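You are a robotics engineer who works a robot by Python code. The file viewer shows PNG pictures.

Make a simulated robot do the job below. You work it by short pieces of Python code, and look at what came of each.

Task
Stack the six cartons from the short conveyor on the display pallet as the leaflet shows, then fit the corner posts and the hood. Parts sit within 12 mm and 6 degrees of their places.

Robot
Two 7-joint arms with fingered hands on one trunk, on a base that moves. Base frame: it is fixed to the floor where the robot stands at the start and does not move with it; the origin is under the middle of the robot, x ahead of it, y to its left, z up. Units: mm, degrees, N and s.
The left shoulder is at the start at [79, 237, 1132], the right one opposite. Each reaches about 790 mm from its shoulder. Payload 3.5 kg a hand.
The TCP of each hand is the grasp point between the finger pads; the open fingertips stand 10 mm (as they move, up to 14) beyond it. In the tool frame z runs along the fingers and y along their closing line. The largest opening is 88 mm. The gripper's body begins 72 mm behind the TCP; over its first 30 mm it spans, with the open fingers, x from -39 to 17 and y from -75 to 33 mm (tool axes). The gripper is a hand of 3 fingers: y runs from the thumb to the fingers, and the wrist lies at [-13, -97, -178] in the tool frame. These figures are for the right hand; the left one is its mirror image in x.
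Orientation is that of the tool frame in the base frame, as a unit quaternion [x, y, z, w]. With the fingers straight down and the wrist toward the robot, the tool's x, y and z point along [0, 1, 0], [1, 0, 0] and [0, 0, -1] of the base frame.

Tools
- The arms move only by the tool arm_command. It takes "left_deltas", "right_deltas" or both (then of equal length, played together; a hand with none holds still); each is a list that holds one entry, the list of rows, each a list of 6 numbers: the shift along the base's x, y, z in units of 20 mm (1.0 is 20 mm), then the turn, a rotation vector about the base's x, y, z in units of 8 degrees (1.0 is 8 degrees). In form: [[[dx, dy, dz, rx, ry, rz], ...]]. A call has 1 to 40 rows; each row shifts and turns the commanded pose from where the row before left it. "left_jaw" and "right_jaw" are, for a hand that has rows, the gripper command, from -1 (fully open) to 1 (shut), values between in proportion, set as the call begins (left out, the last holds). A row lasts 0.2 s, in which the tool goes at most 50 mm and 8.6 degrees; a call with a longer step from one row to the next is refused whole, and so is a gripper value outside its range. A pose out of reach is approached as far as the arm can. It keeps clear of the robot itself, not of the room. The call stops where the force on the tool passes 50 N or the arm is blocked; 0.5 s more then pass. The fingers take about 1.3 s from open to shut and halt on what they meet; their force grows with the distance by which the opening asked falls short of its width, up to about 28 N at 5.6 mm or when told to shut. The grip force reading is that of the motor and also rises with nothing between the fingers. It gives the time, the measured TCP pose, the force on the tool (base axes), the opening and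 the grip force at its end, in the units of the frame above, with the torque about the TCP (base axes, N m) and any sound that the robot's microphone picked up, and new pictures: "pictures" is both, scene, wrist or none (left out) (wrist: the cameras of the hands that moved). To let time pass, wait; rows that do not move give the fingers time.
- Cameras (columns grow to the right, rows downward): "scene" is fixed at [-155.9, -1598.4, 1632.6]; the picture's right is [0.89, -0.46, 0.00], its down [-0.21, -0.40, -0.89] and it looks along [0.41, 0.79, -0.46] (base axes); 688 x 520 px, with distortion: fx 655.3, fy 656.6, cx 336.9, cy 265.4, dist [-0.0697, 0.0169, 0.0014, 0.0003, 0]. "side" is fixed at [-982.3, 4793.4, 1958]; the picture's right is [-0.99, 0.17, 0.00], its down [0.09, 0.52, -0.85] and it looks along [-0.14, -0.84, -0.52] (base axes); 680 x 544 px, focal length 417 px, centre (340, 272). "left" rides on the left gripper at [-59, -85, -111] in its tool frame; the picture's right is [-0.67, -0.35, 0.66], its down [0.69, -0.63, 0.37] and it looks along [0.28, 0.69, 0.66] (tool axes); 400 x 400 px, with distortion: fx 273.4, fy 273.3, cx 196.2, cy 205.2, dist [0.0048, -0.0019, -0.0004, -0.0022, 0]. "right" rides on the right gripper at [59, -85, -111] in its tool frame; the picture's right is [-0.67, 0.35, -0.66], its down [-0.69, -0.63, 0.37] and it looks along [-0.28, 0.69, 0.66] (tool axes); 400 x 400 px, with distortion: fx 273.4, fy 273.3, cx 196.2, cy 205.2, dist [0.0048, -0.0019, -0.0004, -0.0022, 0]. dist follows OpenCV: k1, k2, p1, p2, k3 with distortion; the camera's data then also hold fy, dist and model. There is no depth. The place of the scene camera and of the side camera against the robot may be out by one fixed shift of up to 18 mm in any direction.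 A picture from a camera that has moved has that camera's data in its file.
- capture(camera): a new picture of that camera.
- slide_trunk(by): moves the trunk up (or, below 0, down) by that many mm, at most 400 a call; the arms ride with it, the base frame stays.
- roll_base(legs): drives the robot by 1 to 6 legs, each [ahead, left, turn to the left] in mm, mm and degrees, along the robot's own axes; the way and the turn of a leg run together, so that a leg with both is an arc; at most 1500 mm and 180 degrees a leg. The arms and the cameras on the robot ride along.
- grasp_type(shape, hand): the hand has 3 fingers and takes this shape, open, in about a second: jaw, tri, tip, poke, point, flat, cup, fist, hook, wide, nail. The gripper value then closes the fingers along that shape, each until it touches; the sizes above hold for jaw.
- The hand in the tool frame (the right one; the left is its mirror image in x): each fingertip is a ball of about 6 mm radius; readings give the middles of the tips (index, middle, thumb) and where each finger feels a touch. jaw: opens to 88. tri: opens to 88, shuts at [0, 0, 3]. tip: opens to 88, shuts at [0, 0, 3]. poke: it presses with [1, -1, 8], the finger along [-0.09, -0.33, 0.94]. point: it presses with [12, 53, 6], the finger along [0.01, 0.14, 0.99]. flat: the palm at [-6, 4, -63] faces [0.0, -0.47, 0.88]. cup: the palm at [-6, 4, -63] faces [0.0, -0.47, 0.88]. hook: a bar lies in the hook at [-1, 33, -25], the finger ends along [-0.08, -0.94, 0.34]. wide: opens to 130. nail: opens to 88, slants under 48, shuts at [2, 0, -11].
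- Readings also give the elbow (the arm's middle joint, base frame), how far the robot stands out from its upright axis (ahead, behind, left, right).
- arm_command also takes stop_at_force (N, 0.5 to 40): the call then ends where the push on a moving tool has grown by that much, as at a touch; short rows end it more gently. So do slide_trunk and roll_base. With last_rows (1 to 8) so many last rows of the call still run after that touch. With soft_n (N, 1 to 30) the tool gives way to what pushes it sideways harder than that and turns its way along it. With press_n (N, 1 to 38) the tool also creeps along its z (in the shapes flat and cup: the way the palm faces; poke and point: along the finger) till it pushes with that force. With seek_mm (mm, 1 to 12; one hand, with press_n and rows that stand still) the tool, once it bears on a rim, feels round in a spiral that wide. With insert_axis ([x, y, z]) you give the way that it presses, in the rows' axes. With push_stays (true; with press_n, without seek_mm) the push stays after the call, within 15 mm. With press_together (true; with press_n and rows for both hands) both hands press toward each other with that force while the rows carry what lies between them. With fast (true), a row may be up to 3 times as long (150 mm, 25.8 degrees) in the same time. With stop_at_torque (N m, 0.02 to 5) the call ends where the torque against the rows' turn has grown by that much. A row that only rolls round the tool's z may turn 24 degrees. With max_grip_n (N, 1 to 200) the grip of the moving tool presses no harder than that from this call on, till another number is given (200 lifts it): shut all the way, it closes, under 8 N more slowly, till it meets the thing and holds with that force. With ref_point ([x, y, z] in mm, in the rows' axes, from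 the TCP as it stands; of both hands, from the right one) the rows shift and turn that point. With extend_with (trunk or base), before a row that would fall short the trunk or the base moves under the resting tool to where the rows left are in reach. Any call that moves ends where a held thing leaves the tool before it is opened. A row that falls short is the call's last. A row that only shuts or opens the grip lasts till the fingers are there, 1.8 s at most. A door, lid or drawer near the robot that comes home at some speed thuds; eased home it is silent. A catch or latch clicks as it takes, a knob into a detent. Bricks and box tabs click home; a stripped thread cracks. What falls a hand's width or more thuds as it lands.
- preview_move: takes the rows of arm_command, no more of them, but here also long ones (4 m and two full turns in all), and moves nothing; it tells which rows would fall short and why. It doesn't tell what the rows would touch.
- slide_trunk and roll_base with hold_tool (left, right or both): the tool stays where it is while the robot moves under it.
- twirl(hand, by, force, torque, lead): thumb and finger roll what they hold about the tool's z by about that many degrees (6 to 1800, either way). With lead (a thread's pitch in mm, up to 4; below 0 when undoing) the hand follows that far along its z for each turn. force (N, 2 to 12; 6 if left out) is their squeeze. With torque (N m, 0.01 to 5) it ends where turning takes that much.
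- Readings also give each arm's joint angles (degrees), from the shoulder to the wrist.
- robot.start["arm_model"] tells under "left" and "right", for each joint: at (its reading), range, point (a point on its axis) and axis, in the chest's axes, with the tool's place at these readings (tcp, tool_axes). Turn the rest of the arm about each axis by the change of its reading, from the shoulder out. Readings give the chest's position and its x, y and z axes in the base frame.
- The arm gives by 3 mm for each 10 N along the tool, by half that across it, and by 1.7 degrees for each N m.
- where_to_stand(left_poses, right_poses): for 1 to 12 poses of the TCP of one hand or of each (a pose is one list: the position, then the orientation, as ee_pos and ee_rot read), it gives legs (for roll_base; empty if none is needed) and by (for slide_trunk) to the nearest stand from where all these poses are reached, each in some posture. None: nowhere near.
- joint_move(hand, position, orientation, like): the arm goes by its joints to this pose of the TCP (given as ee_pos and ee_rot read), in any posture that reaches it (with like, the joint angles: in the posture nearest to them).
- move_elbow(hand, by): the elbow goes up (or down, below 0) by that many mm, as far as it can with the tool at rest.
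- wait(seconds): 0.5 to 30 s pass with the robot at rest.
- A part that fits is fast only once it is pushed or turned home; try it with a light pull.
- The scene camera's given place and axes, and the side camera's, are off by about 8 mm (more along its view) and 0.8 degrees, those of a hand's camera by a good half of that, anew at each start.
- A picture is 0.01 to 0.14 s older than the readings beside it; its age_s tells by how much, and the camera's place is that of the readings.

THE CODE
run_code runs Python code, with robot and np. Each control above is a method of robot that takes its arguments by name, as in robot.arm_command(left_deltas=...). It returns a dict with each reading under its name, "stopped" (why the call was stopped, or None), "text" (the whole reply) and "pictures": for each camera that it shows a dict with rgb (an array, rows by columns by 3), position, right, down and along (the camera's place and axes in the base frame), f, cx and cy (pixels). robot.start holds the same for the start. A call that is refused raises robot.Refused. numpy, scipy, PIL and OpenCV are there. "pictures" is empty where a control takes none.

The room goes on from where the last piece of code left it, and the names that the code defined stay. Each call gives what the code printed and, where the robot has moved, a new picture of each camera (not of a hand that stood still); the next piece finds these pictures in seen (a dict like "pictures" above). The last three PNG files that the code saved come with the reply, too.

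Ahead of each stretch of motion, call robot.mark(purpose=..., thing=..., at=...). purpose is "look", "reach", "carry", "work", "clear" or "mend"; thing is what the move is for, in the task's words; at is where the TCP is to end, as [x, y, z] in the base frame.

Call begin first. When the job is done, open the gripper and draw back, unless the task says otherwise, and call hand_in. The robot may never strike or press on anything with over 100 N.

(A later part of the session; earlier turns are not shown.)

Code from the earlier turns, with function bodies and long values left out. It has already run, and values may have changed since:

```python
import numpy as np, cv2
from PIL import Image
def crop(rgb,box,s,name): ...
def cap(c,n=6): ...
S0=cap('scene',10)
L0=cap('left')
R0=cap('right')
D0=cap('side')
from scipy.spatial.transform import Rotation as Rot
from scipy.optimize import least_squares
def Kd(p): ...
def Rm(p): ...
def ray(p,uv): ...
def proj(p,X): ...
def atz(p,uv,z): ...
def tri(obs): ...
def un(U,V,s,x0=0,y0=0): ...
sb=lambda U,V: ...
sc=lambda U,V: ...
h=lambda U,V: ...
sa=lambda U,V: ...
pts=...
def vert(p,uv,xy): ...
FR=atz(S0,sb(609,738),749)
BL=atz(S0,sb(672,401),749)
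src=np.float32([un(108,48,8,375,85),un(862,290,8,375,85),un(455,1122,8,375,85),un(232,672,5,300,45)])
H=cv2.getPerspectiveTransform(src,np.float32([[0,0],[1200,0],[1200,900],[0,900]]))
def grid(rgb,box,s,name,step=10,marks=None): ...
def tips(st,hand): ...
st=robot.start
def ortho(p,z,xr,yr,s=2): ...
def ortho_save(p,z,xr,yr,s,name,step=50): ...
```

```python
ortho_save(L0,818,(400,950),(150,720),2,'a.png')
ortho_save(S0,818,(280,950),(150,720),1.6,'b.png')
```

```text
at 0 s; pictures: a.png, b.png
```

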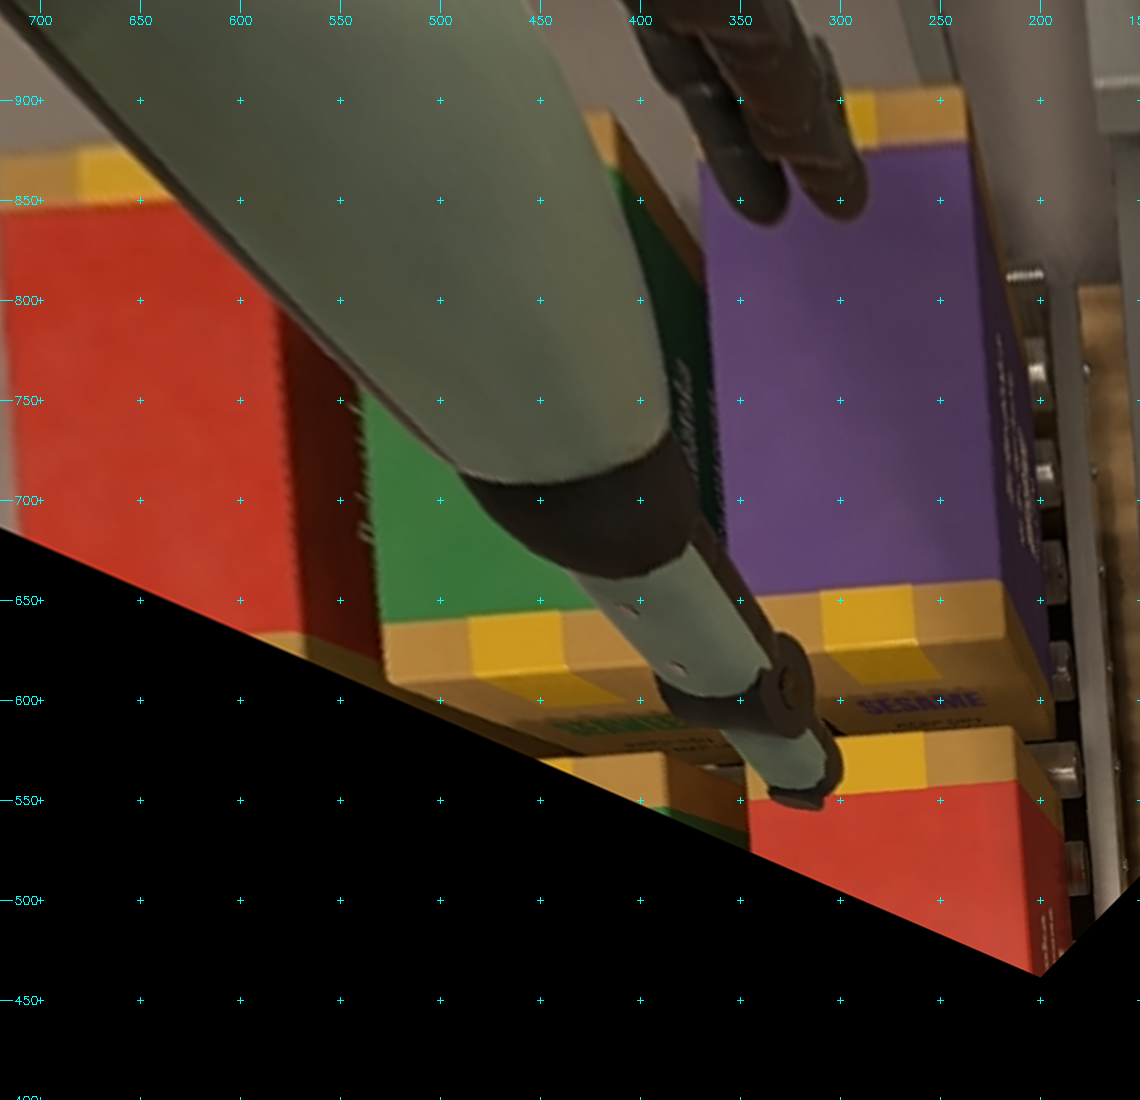

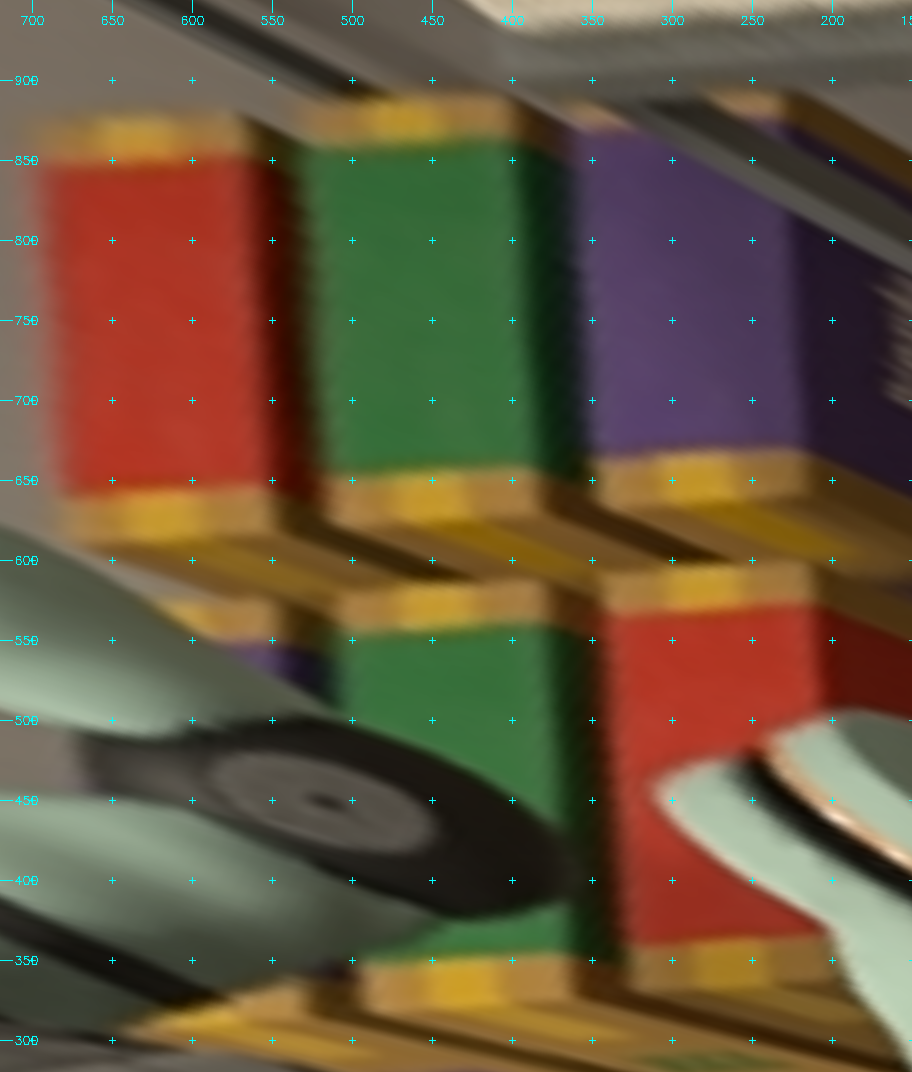

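```python
grid(L0['rgb'],(130,130,260,260),8,'a.png',marks=proj(L0,tips(st,'left')))
grid(R0['rgb'],(140,130,270,260),8,'b.png',marks=proj(R0,tips(st,'right')))
grid(L0['rgb'],(300,150,400,290),8,'c.png')
```

```text
at 0 s; pictures: a.png, b.png, c.png
```

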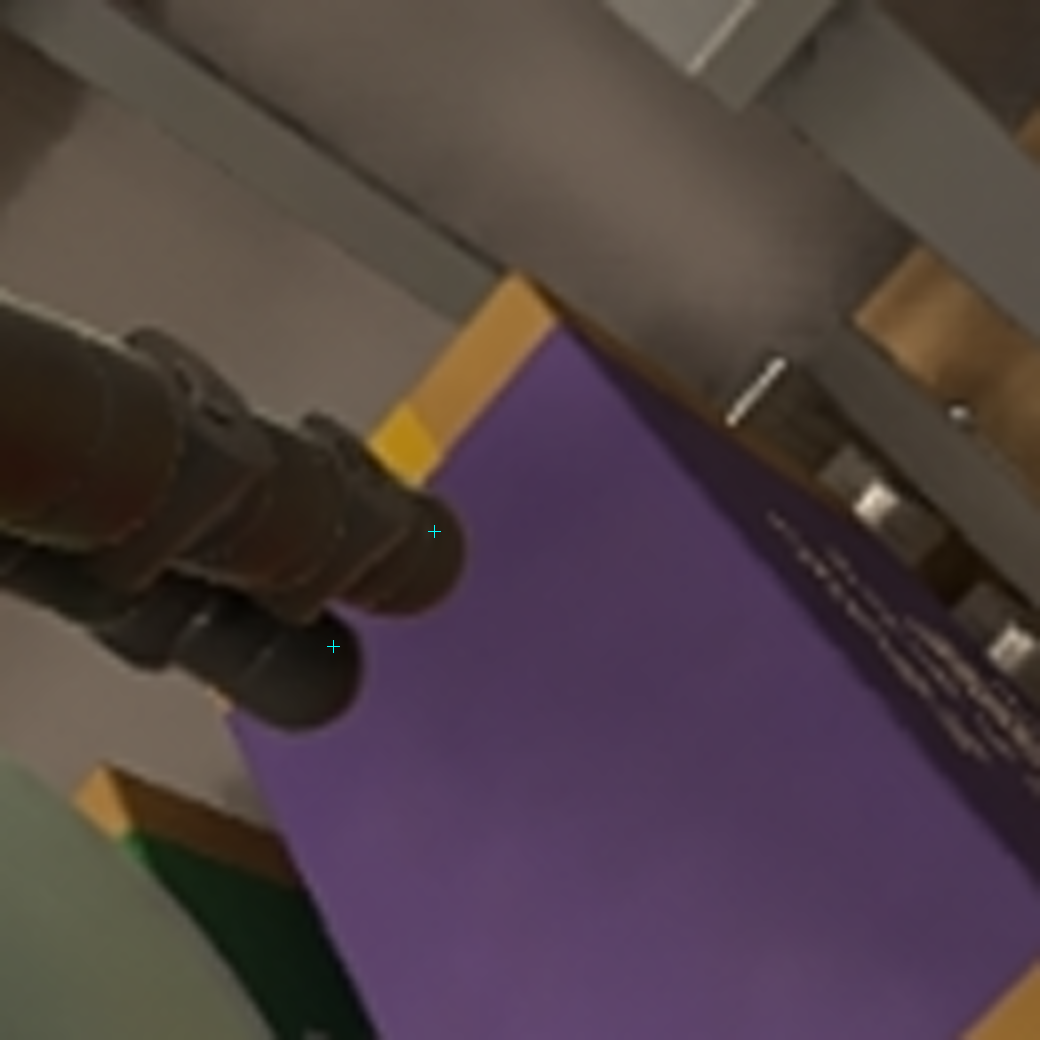

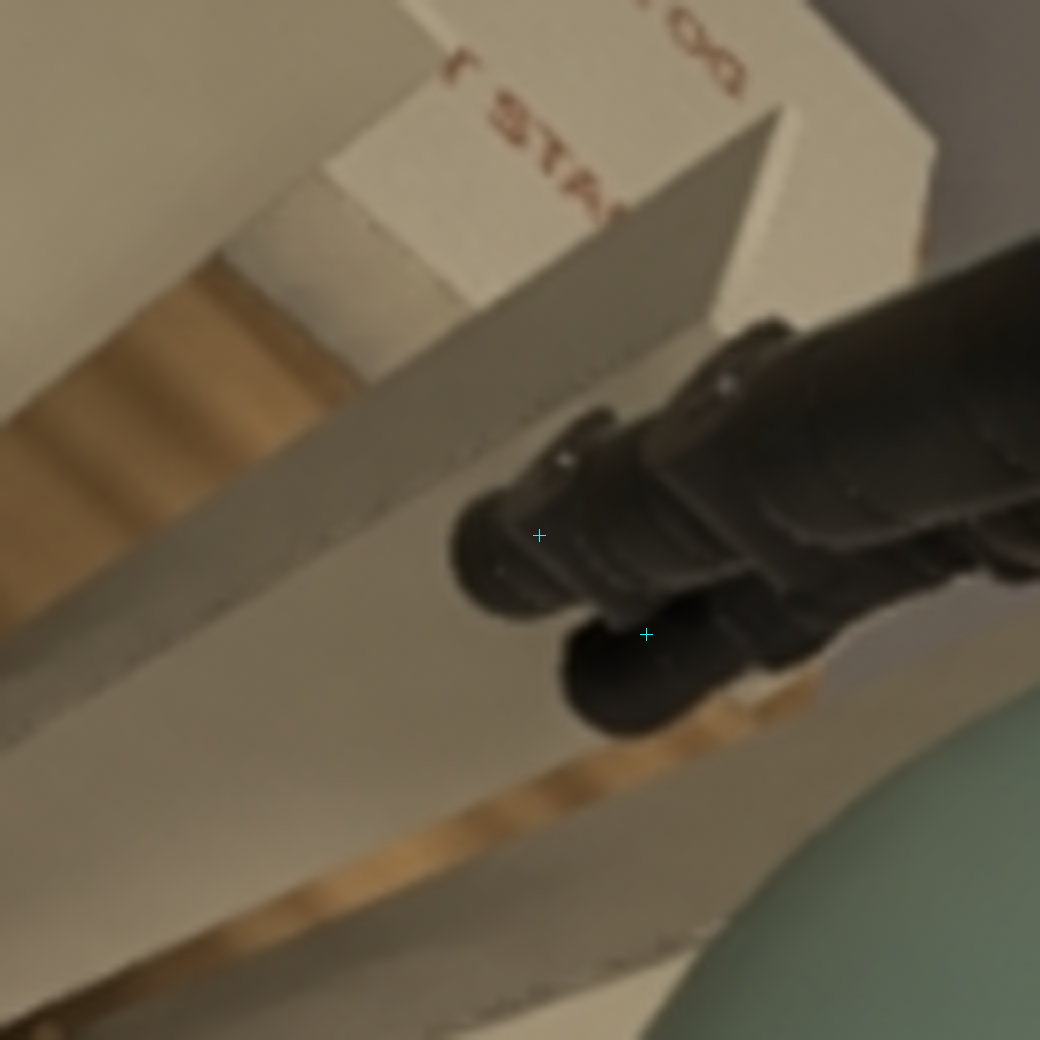

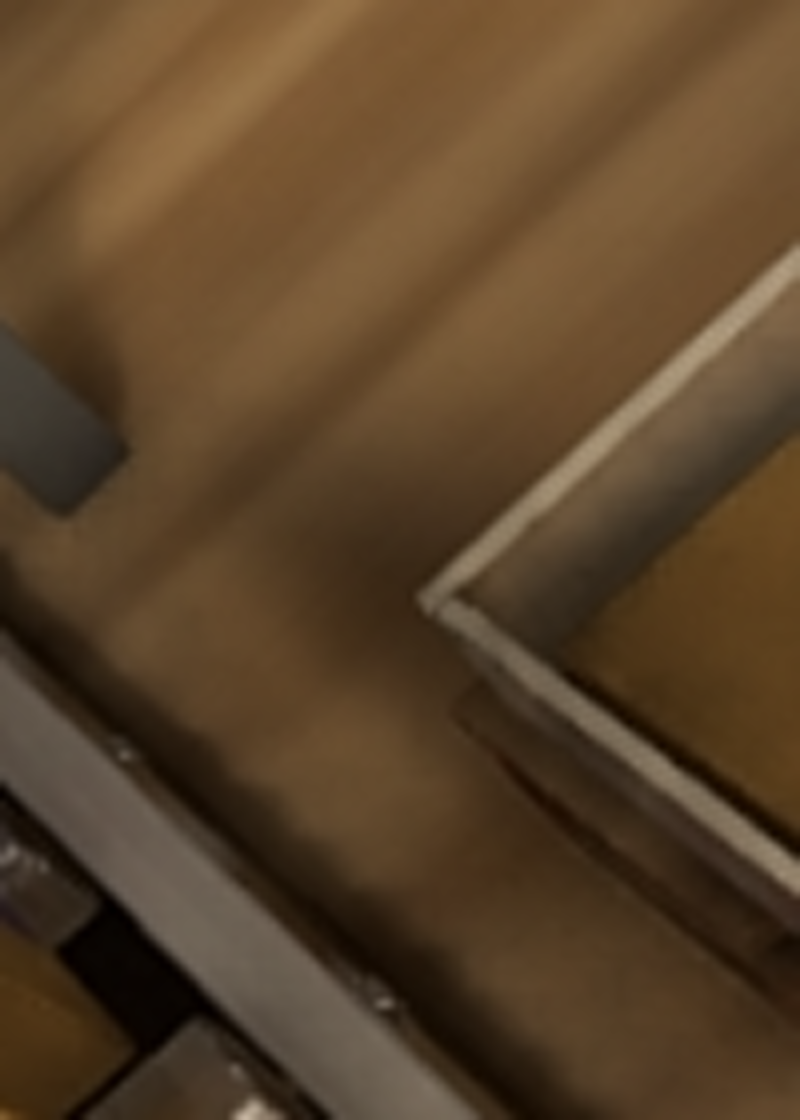

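```python
S0['cam']='scene';L0['cam']='left';R0['cam']='right';D0['cam']='side'
class BA:
    def __init__(s): s.v={}; s.pr={}; s.obs=[]; s.extra=[]
    def par(s,n,val,sig=None):
        s.v[n]=np.atleast_1d(np.array(val,float))
        if sig is not None: s.pr[n]=(s.v[n].copy(),np.broadcast_to(np.array(sig,float),s.v[n].shape))
    def cam(s,p,v=None):
        v=v or s.v; d=v['c_'+p['cam']]; R=Rm(p); U,_,Vt=np.linalg.svd(R); R=U@Vt
        q=dict(p); pos=p['position']+R.T@d[:3]
        R2=Rot.from_rotvec(np.radians(d[3:])).as_matrix()@R
        if p.get('base') is not None:
            b=v[p['base']]; Rz=Rot.from_euler('z',b[2],degrees=True).as_matrix(); c=np.r_[p['base_xy'],0]
            pos=Rz@(pos-c)+c+np.r_[b[:2],0]; R2=R2@Rz.T
        q['position']=pos; q['right'],q['down'],q['along']=R2; return q
    def pt(s,p,f,uv,sig=.5,tag=''): s.obs.append(('p',p,f,np.array(uv,float),sig,tag))
    def ln(s,p,f,g,uvs,sig=.5,tag=''): s.obs.append(('l',p,(f,g),np.atleast_2d(np.array(uvs,float)),sig,tag))
    def res(s,v,detail=False):
        out=[];cc={}
        for k,p,f,uv,sig,tag in s.obs:
            if id(p) not in cc: cc[id(p)]=s.cam(p,v)
            q=cc[id(p)]
            if k=='p': r=proj(q,f(v))[0]-uv
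            else:
                K,d=Kd(q); n=cv2.undistortPoints(uv[None],K,d)[:,0] if False else cv2.undistortPoints(uv.reshape(-1,1,2),K,d)[:,0]
                a=Rm(q)@(f[0](v)-q['position']); b=Rm(q)@(f[1](v)-q['position']); l=np.cross(a,b); l/=np.linalg.norm(l[:2])
                r=(n@l[:2]+l[2])*q['f']
            if detail: print(tag,p['cam'],r.round(1))
            out.append(r/sig)
        for n,(m,sg) in s.pr.items(): out.append((v[n]-m)/sg)
        for f in s.extra: out.append(np.atleast_1d(f(v)))
        return np.concatenate(out)
    def solve(s,free=None):
        names=[n for n in s.v if free is None or n in free]; sz=[len(s.v[n]) for n in names]; ix=np.cumsum([0]+sz)
        def mk(x): v=dict(s.v); v.update({n:x[ix[i]:ix[i+1]] for i,n in enumerate(names)}); return v
        r=least_squares(lambda x:s.res(mk(x)),np.concatenate([s.v[n] for n in names]),loss='soft_l1',f_scale=2,x_scale='jac')
        s.v=mk(r.x); C=np.linalg.pinv(r.jac.T@r.jac); sd=np.sqrt(np.diag(C))
        s.sd={n:sd[ix[i]:ix[i+1]] for i,n in enumerate(names)}
        print('cost',round(r.cost,1),len(r.fun))
    def show(s,names=None):
        for n in (names or s.sd): print(n,s.v[n].round(1),'+-',s.sd[n].round(1))
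def Rz(a): return Rot.from_euler('z',a,degrees=True).as_matrix()
def loc(pose,dx,dy,z):
    a=np.radians(pose[2]);c,s_=np.cos(a),np.sin(a); return np.array([pose[0]+c*dx-s_*dy,pose[1]+s_*dx+c*dy,z])
B=BA()
B.par('c_scene',np.zeros(6),[10,10,12,.6,.6,.6]); B.par('c_left',np.zeros(6),[2.5,2.5,3,.35,.35,.35]); B.par('c_right',np.zeros(6),[2.5,2.5,3,.35,.35,.35])
B.par('LWH',[258,129,150],30); B.par('ztop',818,50); B.par('band',27,10)
for n,p in dict(PB=(765,287,4),GB=(757,455,4),RB=(745,618,4),RF=(465,268,4),GF=(453,435,4),PF=(440,600,4)).items(): B.par(n,p,[50,50,5])
def cc(n,sx,sy,band=False,bot=False):
    return lambda v:loc(v[n],sx*(v['LWH'][0]/2-(v['band'][0] if band else 0)),sy*v['LWH'][1]/2,v['ztop'][0]-(v['LWH'][2] if bot else 0))
for n,l in dict(PB=[(-1,1,664,268),(-1,-1,758,329),(1,-1,1083,260)],GB=[(-1,1,558,194),(-1,-1,640,256),(1,-1,958,185),(1,1,876,134)],RB=[(-1,1,465,134),(-1,-1,538,184),(1,-1,843,122),(1,1,770,76)],RF=[(-1,1,240,362),(1,-1,695,344),(1,1,605,281)],GF=[(-1,1,152,279),(-1,-1,225,339),(1,-1,580,265),(1,1,500,208)],PF=[(-1,-1,135,267),(1,-1,478,194)]).items():
    for sx,sy,U,V in l: B.pt(S0,cc(n,sx,sy),sa(U,V),.7,n)
B.pt(S0,cc('PB',-1,-1,1),sa(791,322),.5,'PBband'); B.pt(S0,cc('PB',-1,1,1),sa(703,260),.7,'PBband'); B.pt(S0,cc('RF',1,-1,1),sa(657,352),.5,'RFband');B.pt(S0,cc('RF',1,1,1),sa(573,286),.7,'RFband')
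la=lambda U,V:un(U,V,5,120,200); lb=lambda U,V:un(U,V,8,130,130); lc=lambda U,V:un(U,V,8,300,150); rb=lambda U,V:un(U,V,8,140,130)
for f,uv,t in [(cc('PB',-1,-1),la(783,304),'PB'),(cc('PB',-1,-1,1),la(724,234),'PB'),(cc('PB',1,-1),lb(518,268),'PB'),(cc('PB',1,-1,1),lb(560,322),'PB'),(cc('PB',1,1,1),lb(229,712),'PB'),(cc('PB',-1,-1,0,1),la(984,407),'PBbot'),
  (cc('GB',1,-1),lb(105,763),'GB'),(cc('GB',1,-1,1),lb(127,835),'GB'),(cc('GB',-1,1),la(88,976),'GB'),(cc('GB',-1,1,1),la(68,880),'GB'),
  (cc('RF',1,-1),la(903,441),'RF'),(cc('RF',1,-1,1),la(978,538),'RF'),(cc('RF',1,1,1),la(581,882),'RF'),(cc('GF',1,-1),la(425,871),'GF'),(cc('GF',1,-1,1),la(470,982),'GF'),(cc('RB',1,1),h(203,948),'RB'),(cc('RB',1,1,1),h(203,980),'RB')]:
    B.pt(L0,f,uv,.5,t)
tl,tr=tips(st,'left'),tips(st,'right')
const=lambda X:(lambda v:X)
for X,uv in zip(tl,[(482,318),(500,328),(185,360)]): B.pt(S0,const(X),un(*uv,10,240,120),.8,'tipL')
for X,uv in zip(tr,[(585,290),(620,325),(150,405)]): B.pt(S0,const(X),un(*uv,10,250,270),.8,'tipR')
for X,uv in zip(tl,[(400,549),(297,663)]): B.pt(L0,const(X),lb(*uv),2,'tipLL')
for X,uv in zip(tr,[(518,553),(629,669)]): B.pt(R0,const(X),rb(*uv),2,'tipRR')
B.par('tray',[520,-85,4],[50,50,10]); B.par('trayD',[285,420,749],50)
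tc=lambda sx,sy,dz=0,ins=0:(lambda v:loc(v['tray'],sx*(v['trayD'][0]/2-ins),sy*(v['trayD'][1]/2-ins),v['trayD'][2]+dz))
B.pt(S0,tc(-1,-1),un(420,553,10,250,270),.4,'tray');B.pt(S0,tc(1,-1),sb(983,620),.6,'tray');B.pt(S0,tc(1,1),sa(820,475),.5,'tray')
B.ln(S0,tc(-1,-1),tc(-1,1),[un(0,143,10,250,270),sa(407,586)],.5,'trayfront')
B.pt(L0,tc(1,1),lc(415,597),.5,'tray'); B.pt(R0,tc(1,-1),h(323,103),.5,'tray')
B.ln(L0,tc(1,1),tc(1,-1),[lc(800,240)],.5,'tray');B.ln(L0,tc(1,1),tc(-1,1),[lc(800,903)],.5,'tray');B.ln(R0,tc(1,-1),tc(-1,-1),[h(0,277)],.5,'tray');B.ln(R0,tc(1,-1),tc(1,1),[h(222,0)],.5,'tray')
B.par('hood',[890,-540,7],[50,50,10]); B.par('hoodD',[294,428,640,586],50)
hc=lambda sx,sy,b=0:(lambda v:loc(v['hood'],sx*v['hoodD'][0]/2,sy*v['hoodD'][1]/2,v['hoodD'][2+b]))
for a,q in [((-1,1),(355,227)),((1,1),(578,132)),((1,-1),(945,344)),((-1,-1),(717,478)),((-1,-1,1),(711,533)),((1,-1,1),(942,390))]: B.pt(S0,hc(*a),sc(*q),.6,'hood')
for a,q in [((-1,1),h(353,284)),((1,1),h(487,141)),((1,-1),rb(938,143)),((-1,1,1),h(315,321))]: B.pt(R0,hc(*a),q,.6,'hood')
B.par('postD',[47,926],50)
for i,p in enumerate([(410,-438,4),(415,-540,4),(420,-640,4),(425,-740,4)]): B.par('p%d'%i,p,[50,50,10])
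pc=lambda i,a,b:(lambda v:loc(v['p%d'%i],a*v['postD'][0],-b*v['postD'][0],v['postD'][1]))
for i,l in enumerate([[(721,576),(789,560),(761,607)],[(800,643),(871,621),(847,678)],[(887,717),(962,692),(939,753)],[(983,793),(1061,768),(1041,838)]]):
    for (a,b),q in zip([(0,0),(1,0),(0,1)],l): B.pt(S0,pc(i,a,b),sb(*q),.7,'post%d'%i)
for f,q in [(pc(0,0,0),h(469,288)),(pc(0,1,0),h(526,224)),(pc(0,0,1),h(586,406)),(pc(1,1,0),rb(783,100)),(pc(1,0,0),rb(708,322))]: B.pt(R0,f,q,.6,'post')
B.solve(); B.show(); _=B.res(B.v,True)
```

```text
cost 48.1 240
c_scene [ -6.2 -10.8   6.4   0.    0.3   0.2] +- [3.5 3.2 7.1 0.1 0.1 0.2]
c_left [ 1.2 -1.5  0.7  0.1 -0.5 -0. ] +- [1.2 1.1 2.2 0.2 0.2 0.2]
c_right [ 1.4 -2.6  1.5  0.2 -0.1 -0.3] +- [1.1 1.  2.1 0.2 0.2 0.2]
LWH [256.6 125.5 140.9] +- [1.4 0.9 3. ]
ztop [834.7] +- [1.9]
band [26.] +- [0.4]
PB [745.3 281.2   4. ] +- [2.2 1.9 0.3]
GB [733.2 446.1   4.2] +- [2.5 2.6 0.4]
RB [719.4 607.8   4.3] +- [3.  4.4 0.7]
RF [446.4 259.8   3.9] +- [1.7 1.8 0.3]
GF [433.4 422.5   5. ] +- [2.  2.9 0.8]
PF [416.9 581.5   5.8] +- [3.4 6.  1.5]
tray [ 499.7 -100.3    4.7] +- [1.6 1.5 0.2]
trayD [283.8 409.7 770.6] +- [1.7 2.4 1.8]
hood [ 870.2 -539.9    7.8] +- [4.5 2.7 0.2]
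hoodD [290.1 422.2 662.7 613.2] +- [2.7 2.5 3.5 4.1]
postD [ 43.6 941.4] +- [0.5 1. ]
p0 [ 393.7 -439.9    4.7] +- [1.2 1.1 0.7]
p1 [ 400.1 -524.9    5.5] +- [1.3 1.  1. ]
p2 [ 405.9 -609.2    4.3] +- [1.8 2.1 1.8]
p3 [ 412.4 -692.5    3.9] +- [1.9 2.  1.7]
PB scene [0.3 0.2]
PB scene [-0.9  0.2]
PB scene [ 0.8 -1. ]
GB scene [0.4 0.6]
GB scene [-0.2 -1. ]
GB scene [ 0.4 -0.3]
GB scene [-0.8  0.1]
RB scene [ 0. -0.]
RB scene [-0.4 -0.3]
RB scene [ 0.5 -0.1]
RB scene [-0.8  0.2]
RF scene [ 0.3 -0.3]
RF scene [-0.2 -0.1]
RF scene [0.7 0.1]
GF scene [0.4 0.4]
GF scene [-0.7  0.6]
GF scene [ 0.3 -0.4]
GF scene [0.5 0.1]
PF scene [-0.  -0.1]
PF scene [0.1 0. ]
PBband scene [-0.4 -0. ]
PBband scene [-0.6  0.3]
RFband scene [ 0.1 -0. ]
RFband scene [-0.   0.6]
PB left [-0.1  0.1]
PB left [-0.4 -0.2]
PB left [0.1 0.1]
PB left [0.4 0. ]
PB left [0.1 0.2]
PBbot left [ 0.2 -0.3]
GB left [-0.3  0.2]
GB left [ 0.5 -0.5]
GB left [ 0.  -0.5]
GB left [-0.1  0.8]
RF left [-0.7  0. ]
RF left [0.6 0.1]
RF left [0. 0.]
GF left [-0.2  0.2]
GF left [ 0.1 -0.1]
RB left [-0.4  0.2]
RB left [ 0.4 -0.3]
tipL scene [1.7 0.8]
tipL scene [-1.7 -1.1]
tipL scene [0.3 0.5]
tipR scene [-0.1 -0.1]
tipR scene [ 0.2 -0.5]
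tipR scene [-0.1 -0.1]
tipLL left [ 0.3 -0.5]
tipLL left [ 0.5 -0.4]
tipRR right [0.  0.8]
tipRR right [-0.3 -1.5]
tray scene [ 0.1 -0.1]
tray scene [-0.2 -0.1]
tray scene [ 0.3 -0.1]
trayfront scene [ 0.4 -0. ]
tray left [-0.2  0.6]
tray right [0.  0.4]
tray left [0.1]
tray left [0.4]
tray right [-0.1]
tray right [-0.2]
hood scene [-0.6 -0.1]
hood scene [0.2 0.1]
hood scene [ 1.4 -0. ]
hood scene [0.6 0.5]
hood scene [-0.5 -1. ]
hood scene [-1.3  0.6]
hood right [-0.7 -0.8]
hood right [-0.1 -0.2]
hood right [-0.2 -0.1]
hood right [1.8 0.9]
post0 scene [-0.2  0.1]
post0 scene [-0.4 -0.8]
post0 scene [0.1 0.6]
post1 scene [ 0.4 -0. ]
post1 scene [-0.3 -0.1]
post1 scene [0.2 0.2]
post2 scene [ 0.6 -0.4]
post2 scene [-0.4 -0.1]
post2 scene [-0.1  0.6]
post3 scene [0.8 0.1]
post3 scene [-0.4 -0.1]
post3 scene [-0.3 -0. ]
post right [-0.1 -0.5]
post right [0.  0.1]
post right [0.3 0.3]
post right [-0.4  0.6]
post right [ 0.1 -0.4]
at 0 s; pictures: none, as the robot has not moved
```

```python
S=B.cam(S0);Lc=B.cam(L0);Rc=B.cam(R0)
grid(S0['rgb'],(0,220,300,520),4,'a.png')
FR=tc(-1,-1)(B.v);BL=tc(1,1)(B.v)
print('tray bottom',vert(S,sb(611,826),FR[:2]),'pallet bottom',vert(S,sb(611,943),FR[:2]),'floor',vert(S,sb(672,441),BL[:2]))
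print('floor L',vert(Lc,lc(562,655),tc(1,1,0,4)(B.v)[:2]),'floor R',vert(Rc,h(272,122),tc(1,-1,0,4)(B.v)[:2]))
print('stand FL',tri([(S,sa(968,178)),(Lc,lb(692,72))]))
print('leaflet BL',tri([(S,un(232,672,5,300,45)),(Lc,h(653,358))]))
print('leg',tri([(S,sc(408,200)),(Rc,h(332,208))]))
for uv in [(630,396),(383,512),(300,420),(205,310)]: print('table',atz(S,uv,612).round())
for uv in [h(0,790),h(380,1025),h(610,1135)]: print('tableR',atz(Rc,uv,612).round())
r=robot.preview_move(left_deltas=[[[0,0,-5,0,0,0]]]); print(r)
print(robot.where_to_stand(left_poses=[[900,200,800,.707,.707,0,0]]))
```

```text
tray bottom [ 374.69962609 -315.96830278  707.17845499] pallet bottom [ 372.08791141 -314.88300012  616.82555844] floor [620.23163309 117.35292459 734.67994187]
floor L [619.35422737 103.34784937 726.71054862] floor R [ 648.74932723 -277.53617339  742.5890245 ]
stand FL (array([749.2, 156. , 934. ]), [array([ 0. , -0.1]), array([0.1, 0.1])])
leaflet BL (array([767.3, 138. , 940.4]), [array([-0. ,  0.1]), array([-0.1, -0.1])])
leg (array([ 804.8, -283. ,  617.8]), [array([-0.5,  1.1]), array([ 0.7, -1.3])])
table [1088. -778.  612.]
table [ 352. -804.  612.]
table [ 320. -476.  612.]
table [271. 112. 612.]
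tableR [ 322. -439.  612.]
tableR [ 335. -665.  612.]
tableR [ 361. -843.  612.]
{'stopped': None, 'text': 'every row is in reach\nleft fingertips at the last pose, as now bent (base frame): [[597.0, 190.0, 939.0], [598.0, 204.0, 938.0], [498.0, 194.0, 940.0]]', 'every row is in reach': '', 'left fingertips at the last pose, as now bent (base frame)': [[597.0, 190.0, 939.0], [598.0, 204.0, 938.0], [498.0, 194.0, 940.0]], 'pictures': {}}
{'stopped': None, 'text': 'legs: [[75.0, -150.0, 0.0], [0.0, 0.0, -15.0]]\nby: -200.0', 'legs': [[75.0, -150.0, 0.0], [0.0, 0.0, -15.0]], 'by': -200.0, 'pictures': {}}
at 0 s; pictures: scene, side, a.png
```

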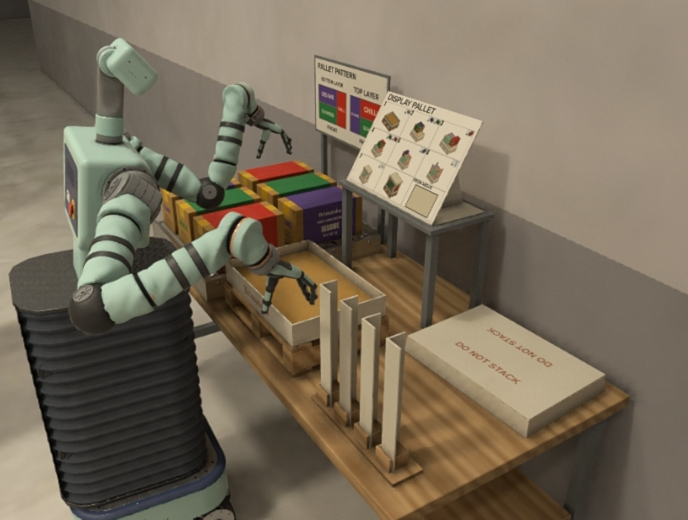

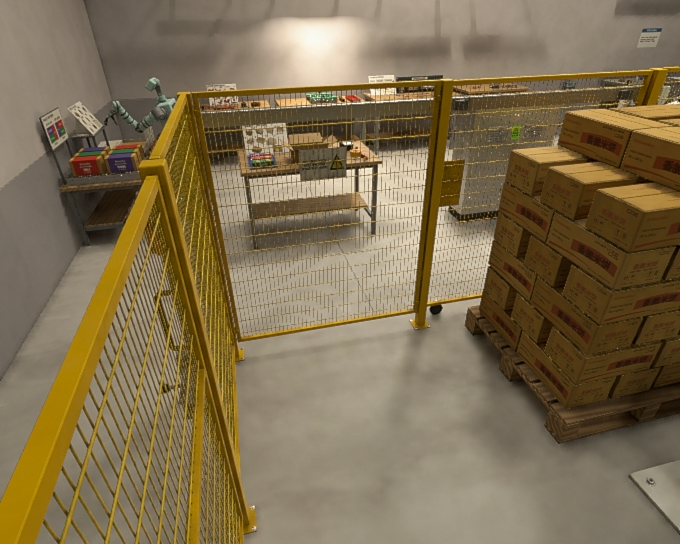

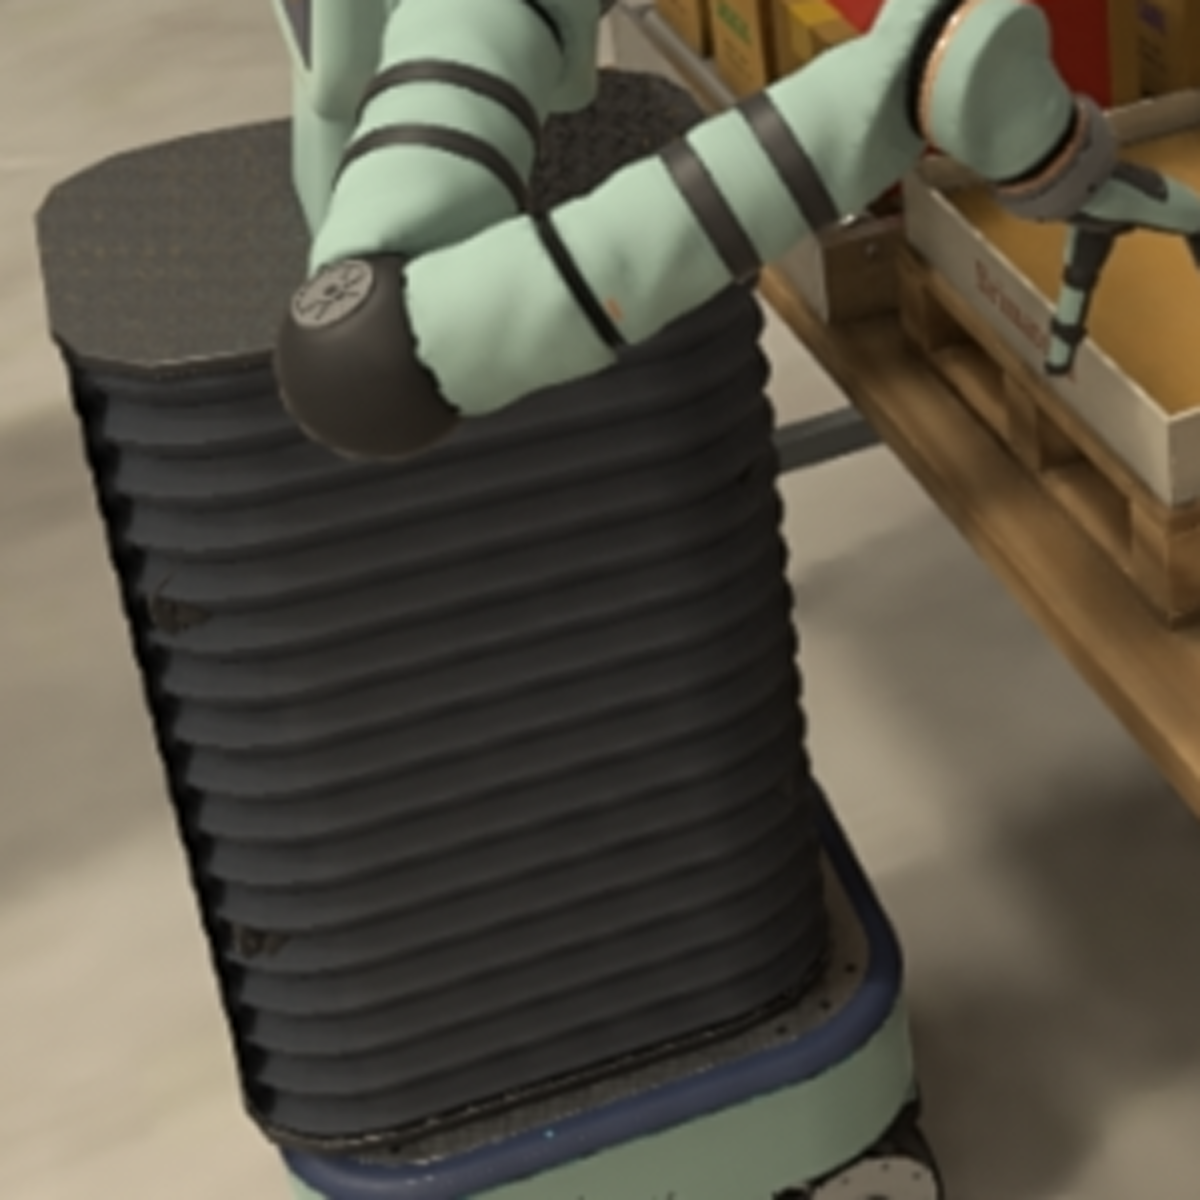

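```python
g=lambda U,V:un(U,V,4,0,220)
for z in [750,800,850,900]:
    print(z,[atz(S,g(*q),z)[:2].round().tolist() for q in [(36,213),(55,335),(105,365),(270,355),(110,155),(290,117),(610,70),(680,90),(720,130)]])
for z in [200,250,300]:
    print(z,[atz(S,g(*q),z)[:2].round().tolist() for q in [(250,1110),(330,1150),(600,1070),(800,1000),(830,950),(280,1165),(350,1195),(870,1040),(900,980),(815,785)]])
AM=robot.start['arm_model']
def fk(hand,q):
    m=AM[hand]; R=np.eye(3); t=np.zeros(3); pts=[]; axs=[]
    for i in range(7):
        p=np.array(m['point'][i]); a=np.array(m['axis'][i]); a=a/np.linalg.norm(a)
        pts.append(R@p+t); axs.append(R@a)
        Ri=Rot.from_rotvec(a*np.radians(q[i]-m['at'][i])).as_matrix()
        t=R@(p-Ri@p)+t; R=R@Ri
    T=np.array(m['tool_axes']).T; U,_,Vt=np.linalg.svd(T); T=U@Vt
    return R@np.array(m['tcp'])+t,R@T,np.array(pts),np.array(axs)
for hd in ['left','right']:
    p,R,pts,axs=fk(hd,AM[hd]['at'])
    print(hd,p,np.linalg.norm(pts[3]-pts[1]),np.linalg.norm(pts[5]-pts[3]),((pts-p)@R).round()[4:])
    p,R,pts,axs=fk(hd,np.zeros(7)); print(p.round(),R.round(2),pts.round(),axs.round(2))
```

```text
750 [[-245.0, 356.0], [-243.0, 156.0], [-215.0, 98.0], [-114.0, 60.0], [-187.0, 433.0], [-52.0, 439.0], [196.0, 409.0], [238.0, 344.0], [247.0, 257.0]]
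800 [[-240.0, 247.0], [-238.0, 58.0], [-212.0, 3.0], [-116.0, -32.0], [-186.0, 320.0], [-58.0, 325.0], [176.0, 296.0], [215.0, 235.0], [224.0, 153.0]]
850 [[-235.0, 137.0], [-233.0, -40.0], [-209.0, -92.0], [-119.0, -125.0], [-184.0, 206.0], [-64.0, 211.0], [157.0, 184.0], [193.0, 127.0], [201.0, 50.0]]
900 [[-230.0, 28.0], [-229.0, -138.0], [-205.0, -186.0], [-121.0, -217.0], [-182.0, 93.0], [-70.0, 97.0], [137.0, 72.0], [171.0, 18.0], [179.0, -54.0]]
200 [[-242.0, -28.0], [-196.0, -93.0], [-5.0, -102.0], [148.0, -100.0], [184.0, -59.0], [-230.0, -91.0], [-189.0, -141.0], [182.0, -162.0], [222.0, -114.0], [232.0, 134.0]]
250 [[-239.0, -83.0], [-194.0, -144.0], [-10.0, -154.0], [137.0, -151.0], [172.0, -112.0], [-227.0, -143.0], [-188.0, -191.0], [170.0, -212.0], [209.0, -165.0], [218.0, 74.0]]
300 [[-236.0, -137.0], [-193.0, -196.0], [-15.0, -205.0], [126.0, -203.0], [160.0, -165.0], [-225.0, -195.0], [-187.0, -241.0], [158.0, -261.0], [196.0, -216.0], [205.0, 14.0]]
left [532.4 196.8   1. ] 302.51097500751933 287.28398841564416 [[ -50. -171.   -9.]
 [  13.  -97. -178.]
 [  13.  -64. -134.]]
[  10.  228. -787.] [[ 0.   0.8 -0.6]
 [ 1.  -0.  -0. ]
 [-0.  -0.6 -0.8]] [[  38.  175.    1.]
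 [  38.  242.    0.]
 [  38.  242.  -90.]
 [  67.  242. -301.]
 [  38.  242. -392.]
 [  39.  241. -586.]
 [  39.  241. -641.]] [[ 0.   -0.96 -0.29]
 [ 1.   -0.    0.  ]
 [-0.    0.    1.  ]
 [-0.   -1.    0.  ]
 [-0.    0.    1.  ]
 [-0.   -0.87  0.5 ]
 [-0.    0.    1.  ]]
right [ 283.2 -512.6 -120.8] 302.53616312764996 287.35112667257806 [[ -12. -278. -107.]
 [ -13.  -97. -178.]
 [ -13.  -64. -134.]]
[  10. -227. -786.] [[ 0.   0.8 -0.6]
 [ 1.  -0.  -0. ]
 [-0.  -0.6 -0.8]] [[  37. -171.    1.]
 [  37. -239.    1.]
 [  38. -239.  -89.]
 [  67. -239. -300.]
 [  38. -239. -391.]
 [  39. -240. -586.]
 [  39. -240. -641.]] [[-0.   -0.95  0.3 ]
 [-1.    0.   -0.  ]
 [ 0.   -0.   -1.  ]
 [-0.   -1.    0.  ]
 [ 0.   -0.   -1.  ]
 [ 0.   -0.87 -0.5 ]
 [ 0.   -0.   -1.  ]]
at 0 s; pictures: none, as the robot has not moved
```

```python
robot.mark(purpose='reach',thing='sesame carton (purple), near row',at=[290,571,790])
r=robot.grasp_type(shape='flat',hand='left'); 
r=robot.grasp_type(shape='flat',hand='right'); print(r['text'])
last=r
nT=np.array([0,-.47,.88]);nT/=np.linalg.norm(nT); fT=np.array([0,nT[2],-nT[1]])
for hd in ['left','right']:
    t=np.array(r[hd+'_fingertips'])-[0,4,-63]; print(hd,np.c_[t[:,0],t@fT,t@nT].round(1))
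def capc(c,n=4):
    p=cap(c,n); p['cam']=c; return p
S1=capc('scene');L1=capc('left');R1=capc('right')
grid(S1['rgb'],(210,200,340,330),8,'a.png',marks=proj(B.cam(S1),tips(r,'right')))
grid(S1['rgb'],(210,70,330,180),8,'b.png',marks=proj(B.cam(S1),tips(r,'left')))
print('pad corner',tri([(S,sb(672,441)),(Lc,lc(562,655))]))
```

```text
time_s: 1.8
left_ee_pos: [549.9, 193.7, 1040.2]
left_ee_rot: [0.707, 0.707, 0.0, -0.001]
left_ft_force: [0.0, -0.2, -0.1]
left_ft_torque: [0.0, -0.02, 0.03]
left_opening: 0.0
left_grip_force: 0.0
left_shape: flat
left_fingertips: [[-9.3, 78.1, -17.4], [9.1, 89.1, -18.0], [-33.9, 47.1, -38.7]]
left_joint angles: [68.8, -13.3, 29.9, 110.4, 43.8, -162.1, 51.1]
left_elbow: [313.9, 122.0, 981.7]
right_ee_pos: [283.1, -515.5, 959.3]
right_ee_rot: [0.707, 0.707, 0.001, -0.002]
right_ft_force: [0.5, -0.2, 0.3]
right_ft_torque: [-0.01, 0.01, 0.03]
right_opening: 0.0
right_grip_force: 0.0
right_shape: flat
right_fingertips: [[9.2, 78.3, -17.9], [-9.0, 85.1, -12.6], [41.3, 43.7, -37.9]]
right_joint angles: [-36.4, 57.5, 60.0, 126.0, 108.3, -88.4, 25.7]
right_elbow: [-83.7, -494.7, 1040.4]
trunk travel left (down, up): [-206.0, 248.0]
robot x, y, heading: [3.7, -2.6, -0.1]
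stands out: [646.0, 230.0, 317.0, 585.0]
chest position: [22.2, -1.5, 1128.1]
chest axes: [[0.9863, 0.0003, -0.1647], [0.0, 1.0, 0.0016], [0.1647, -0.0016, 0.9863]]
left [[ -9.3  86.8   5.3]
 [  9.1  96.3  -0.4]
 [-33.9  49.5   1.1]]
right [[ 9.2 86.8  4.8]
 [-9.  95.3  6.2]
 [41.3 46.8  3.4]]
pad corner (array([614.1, 104.3, 741.6]), [array([-0.,  0.]), array([-0.1, -0.1])])
at 2 s; pictures: scene, right, left, side, a.png, b.png
```

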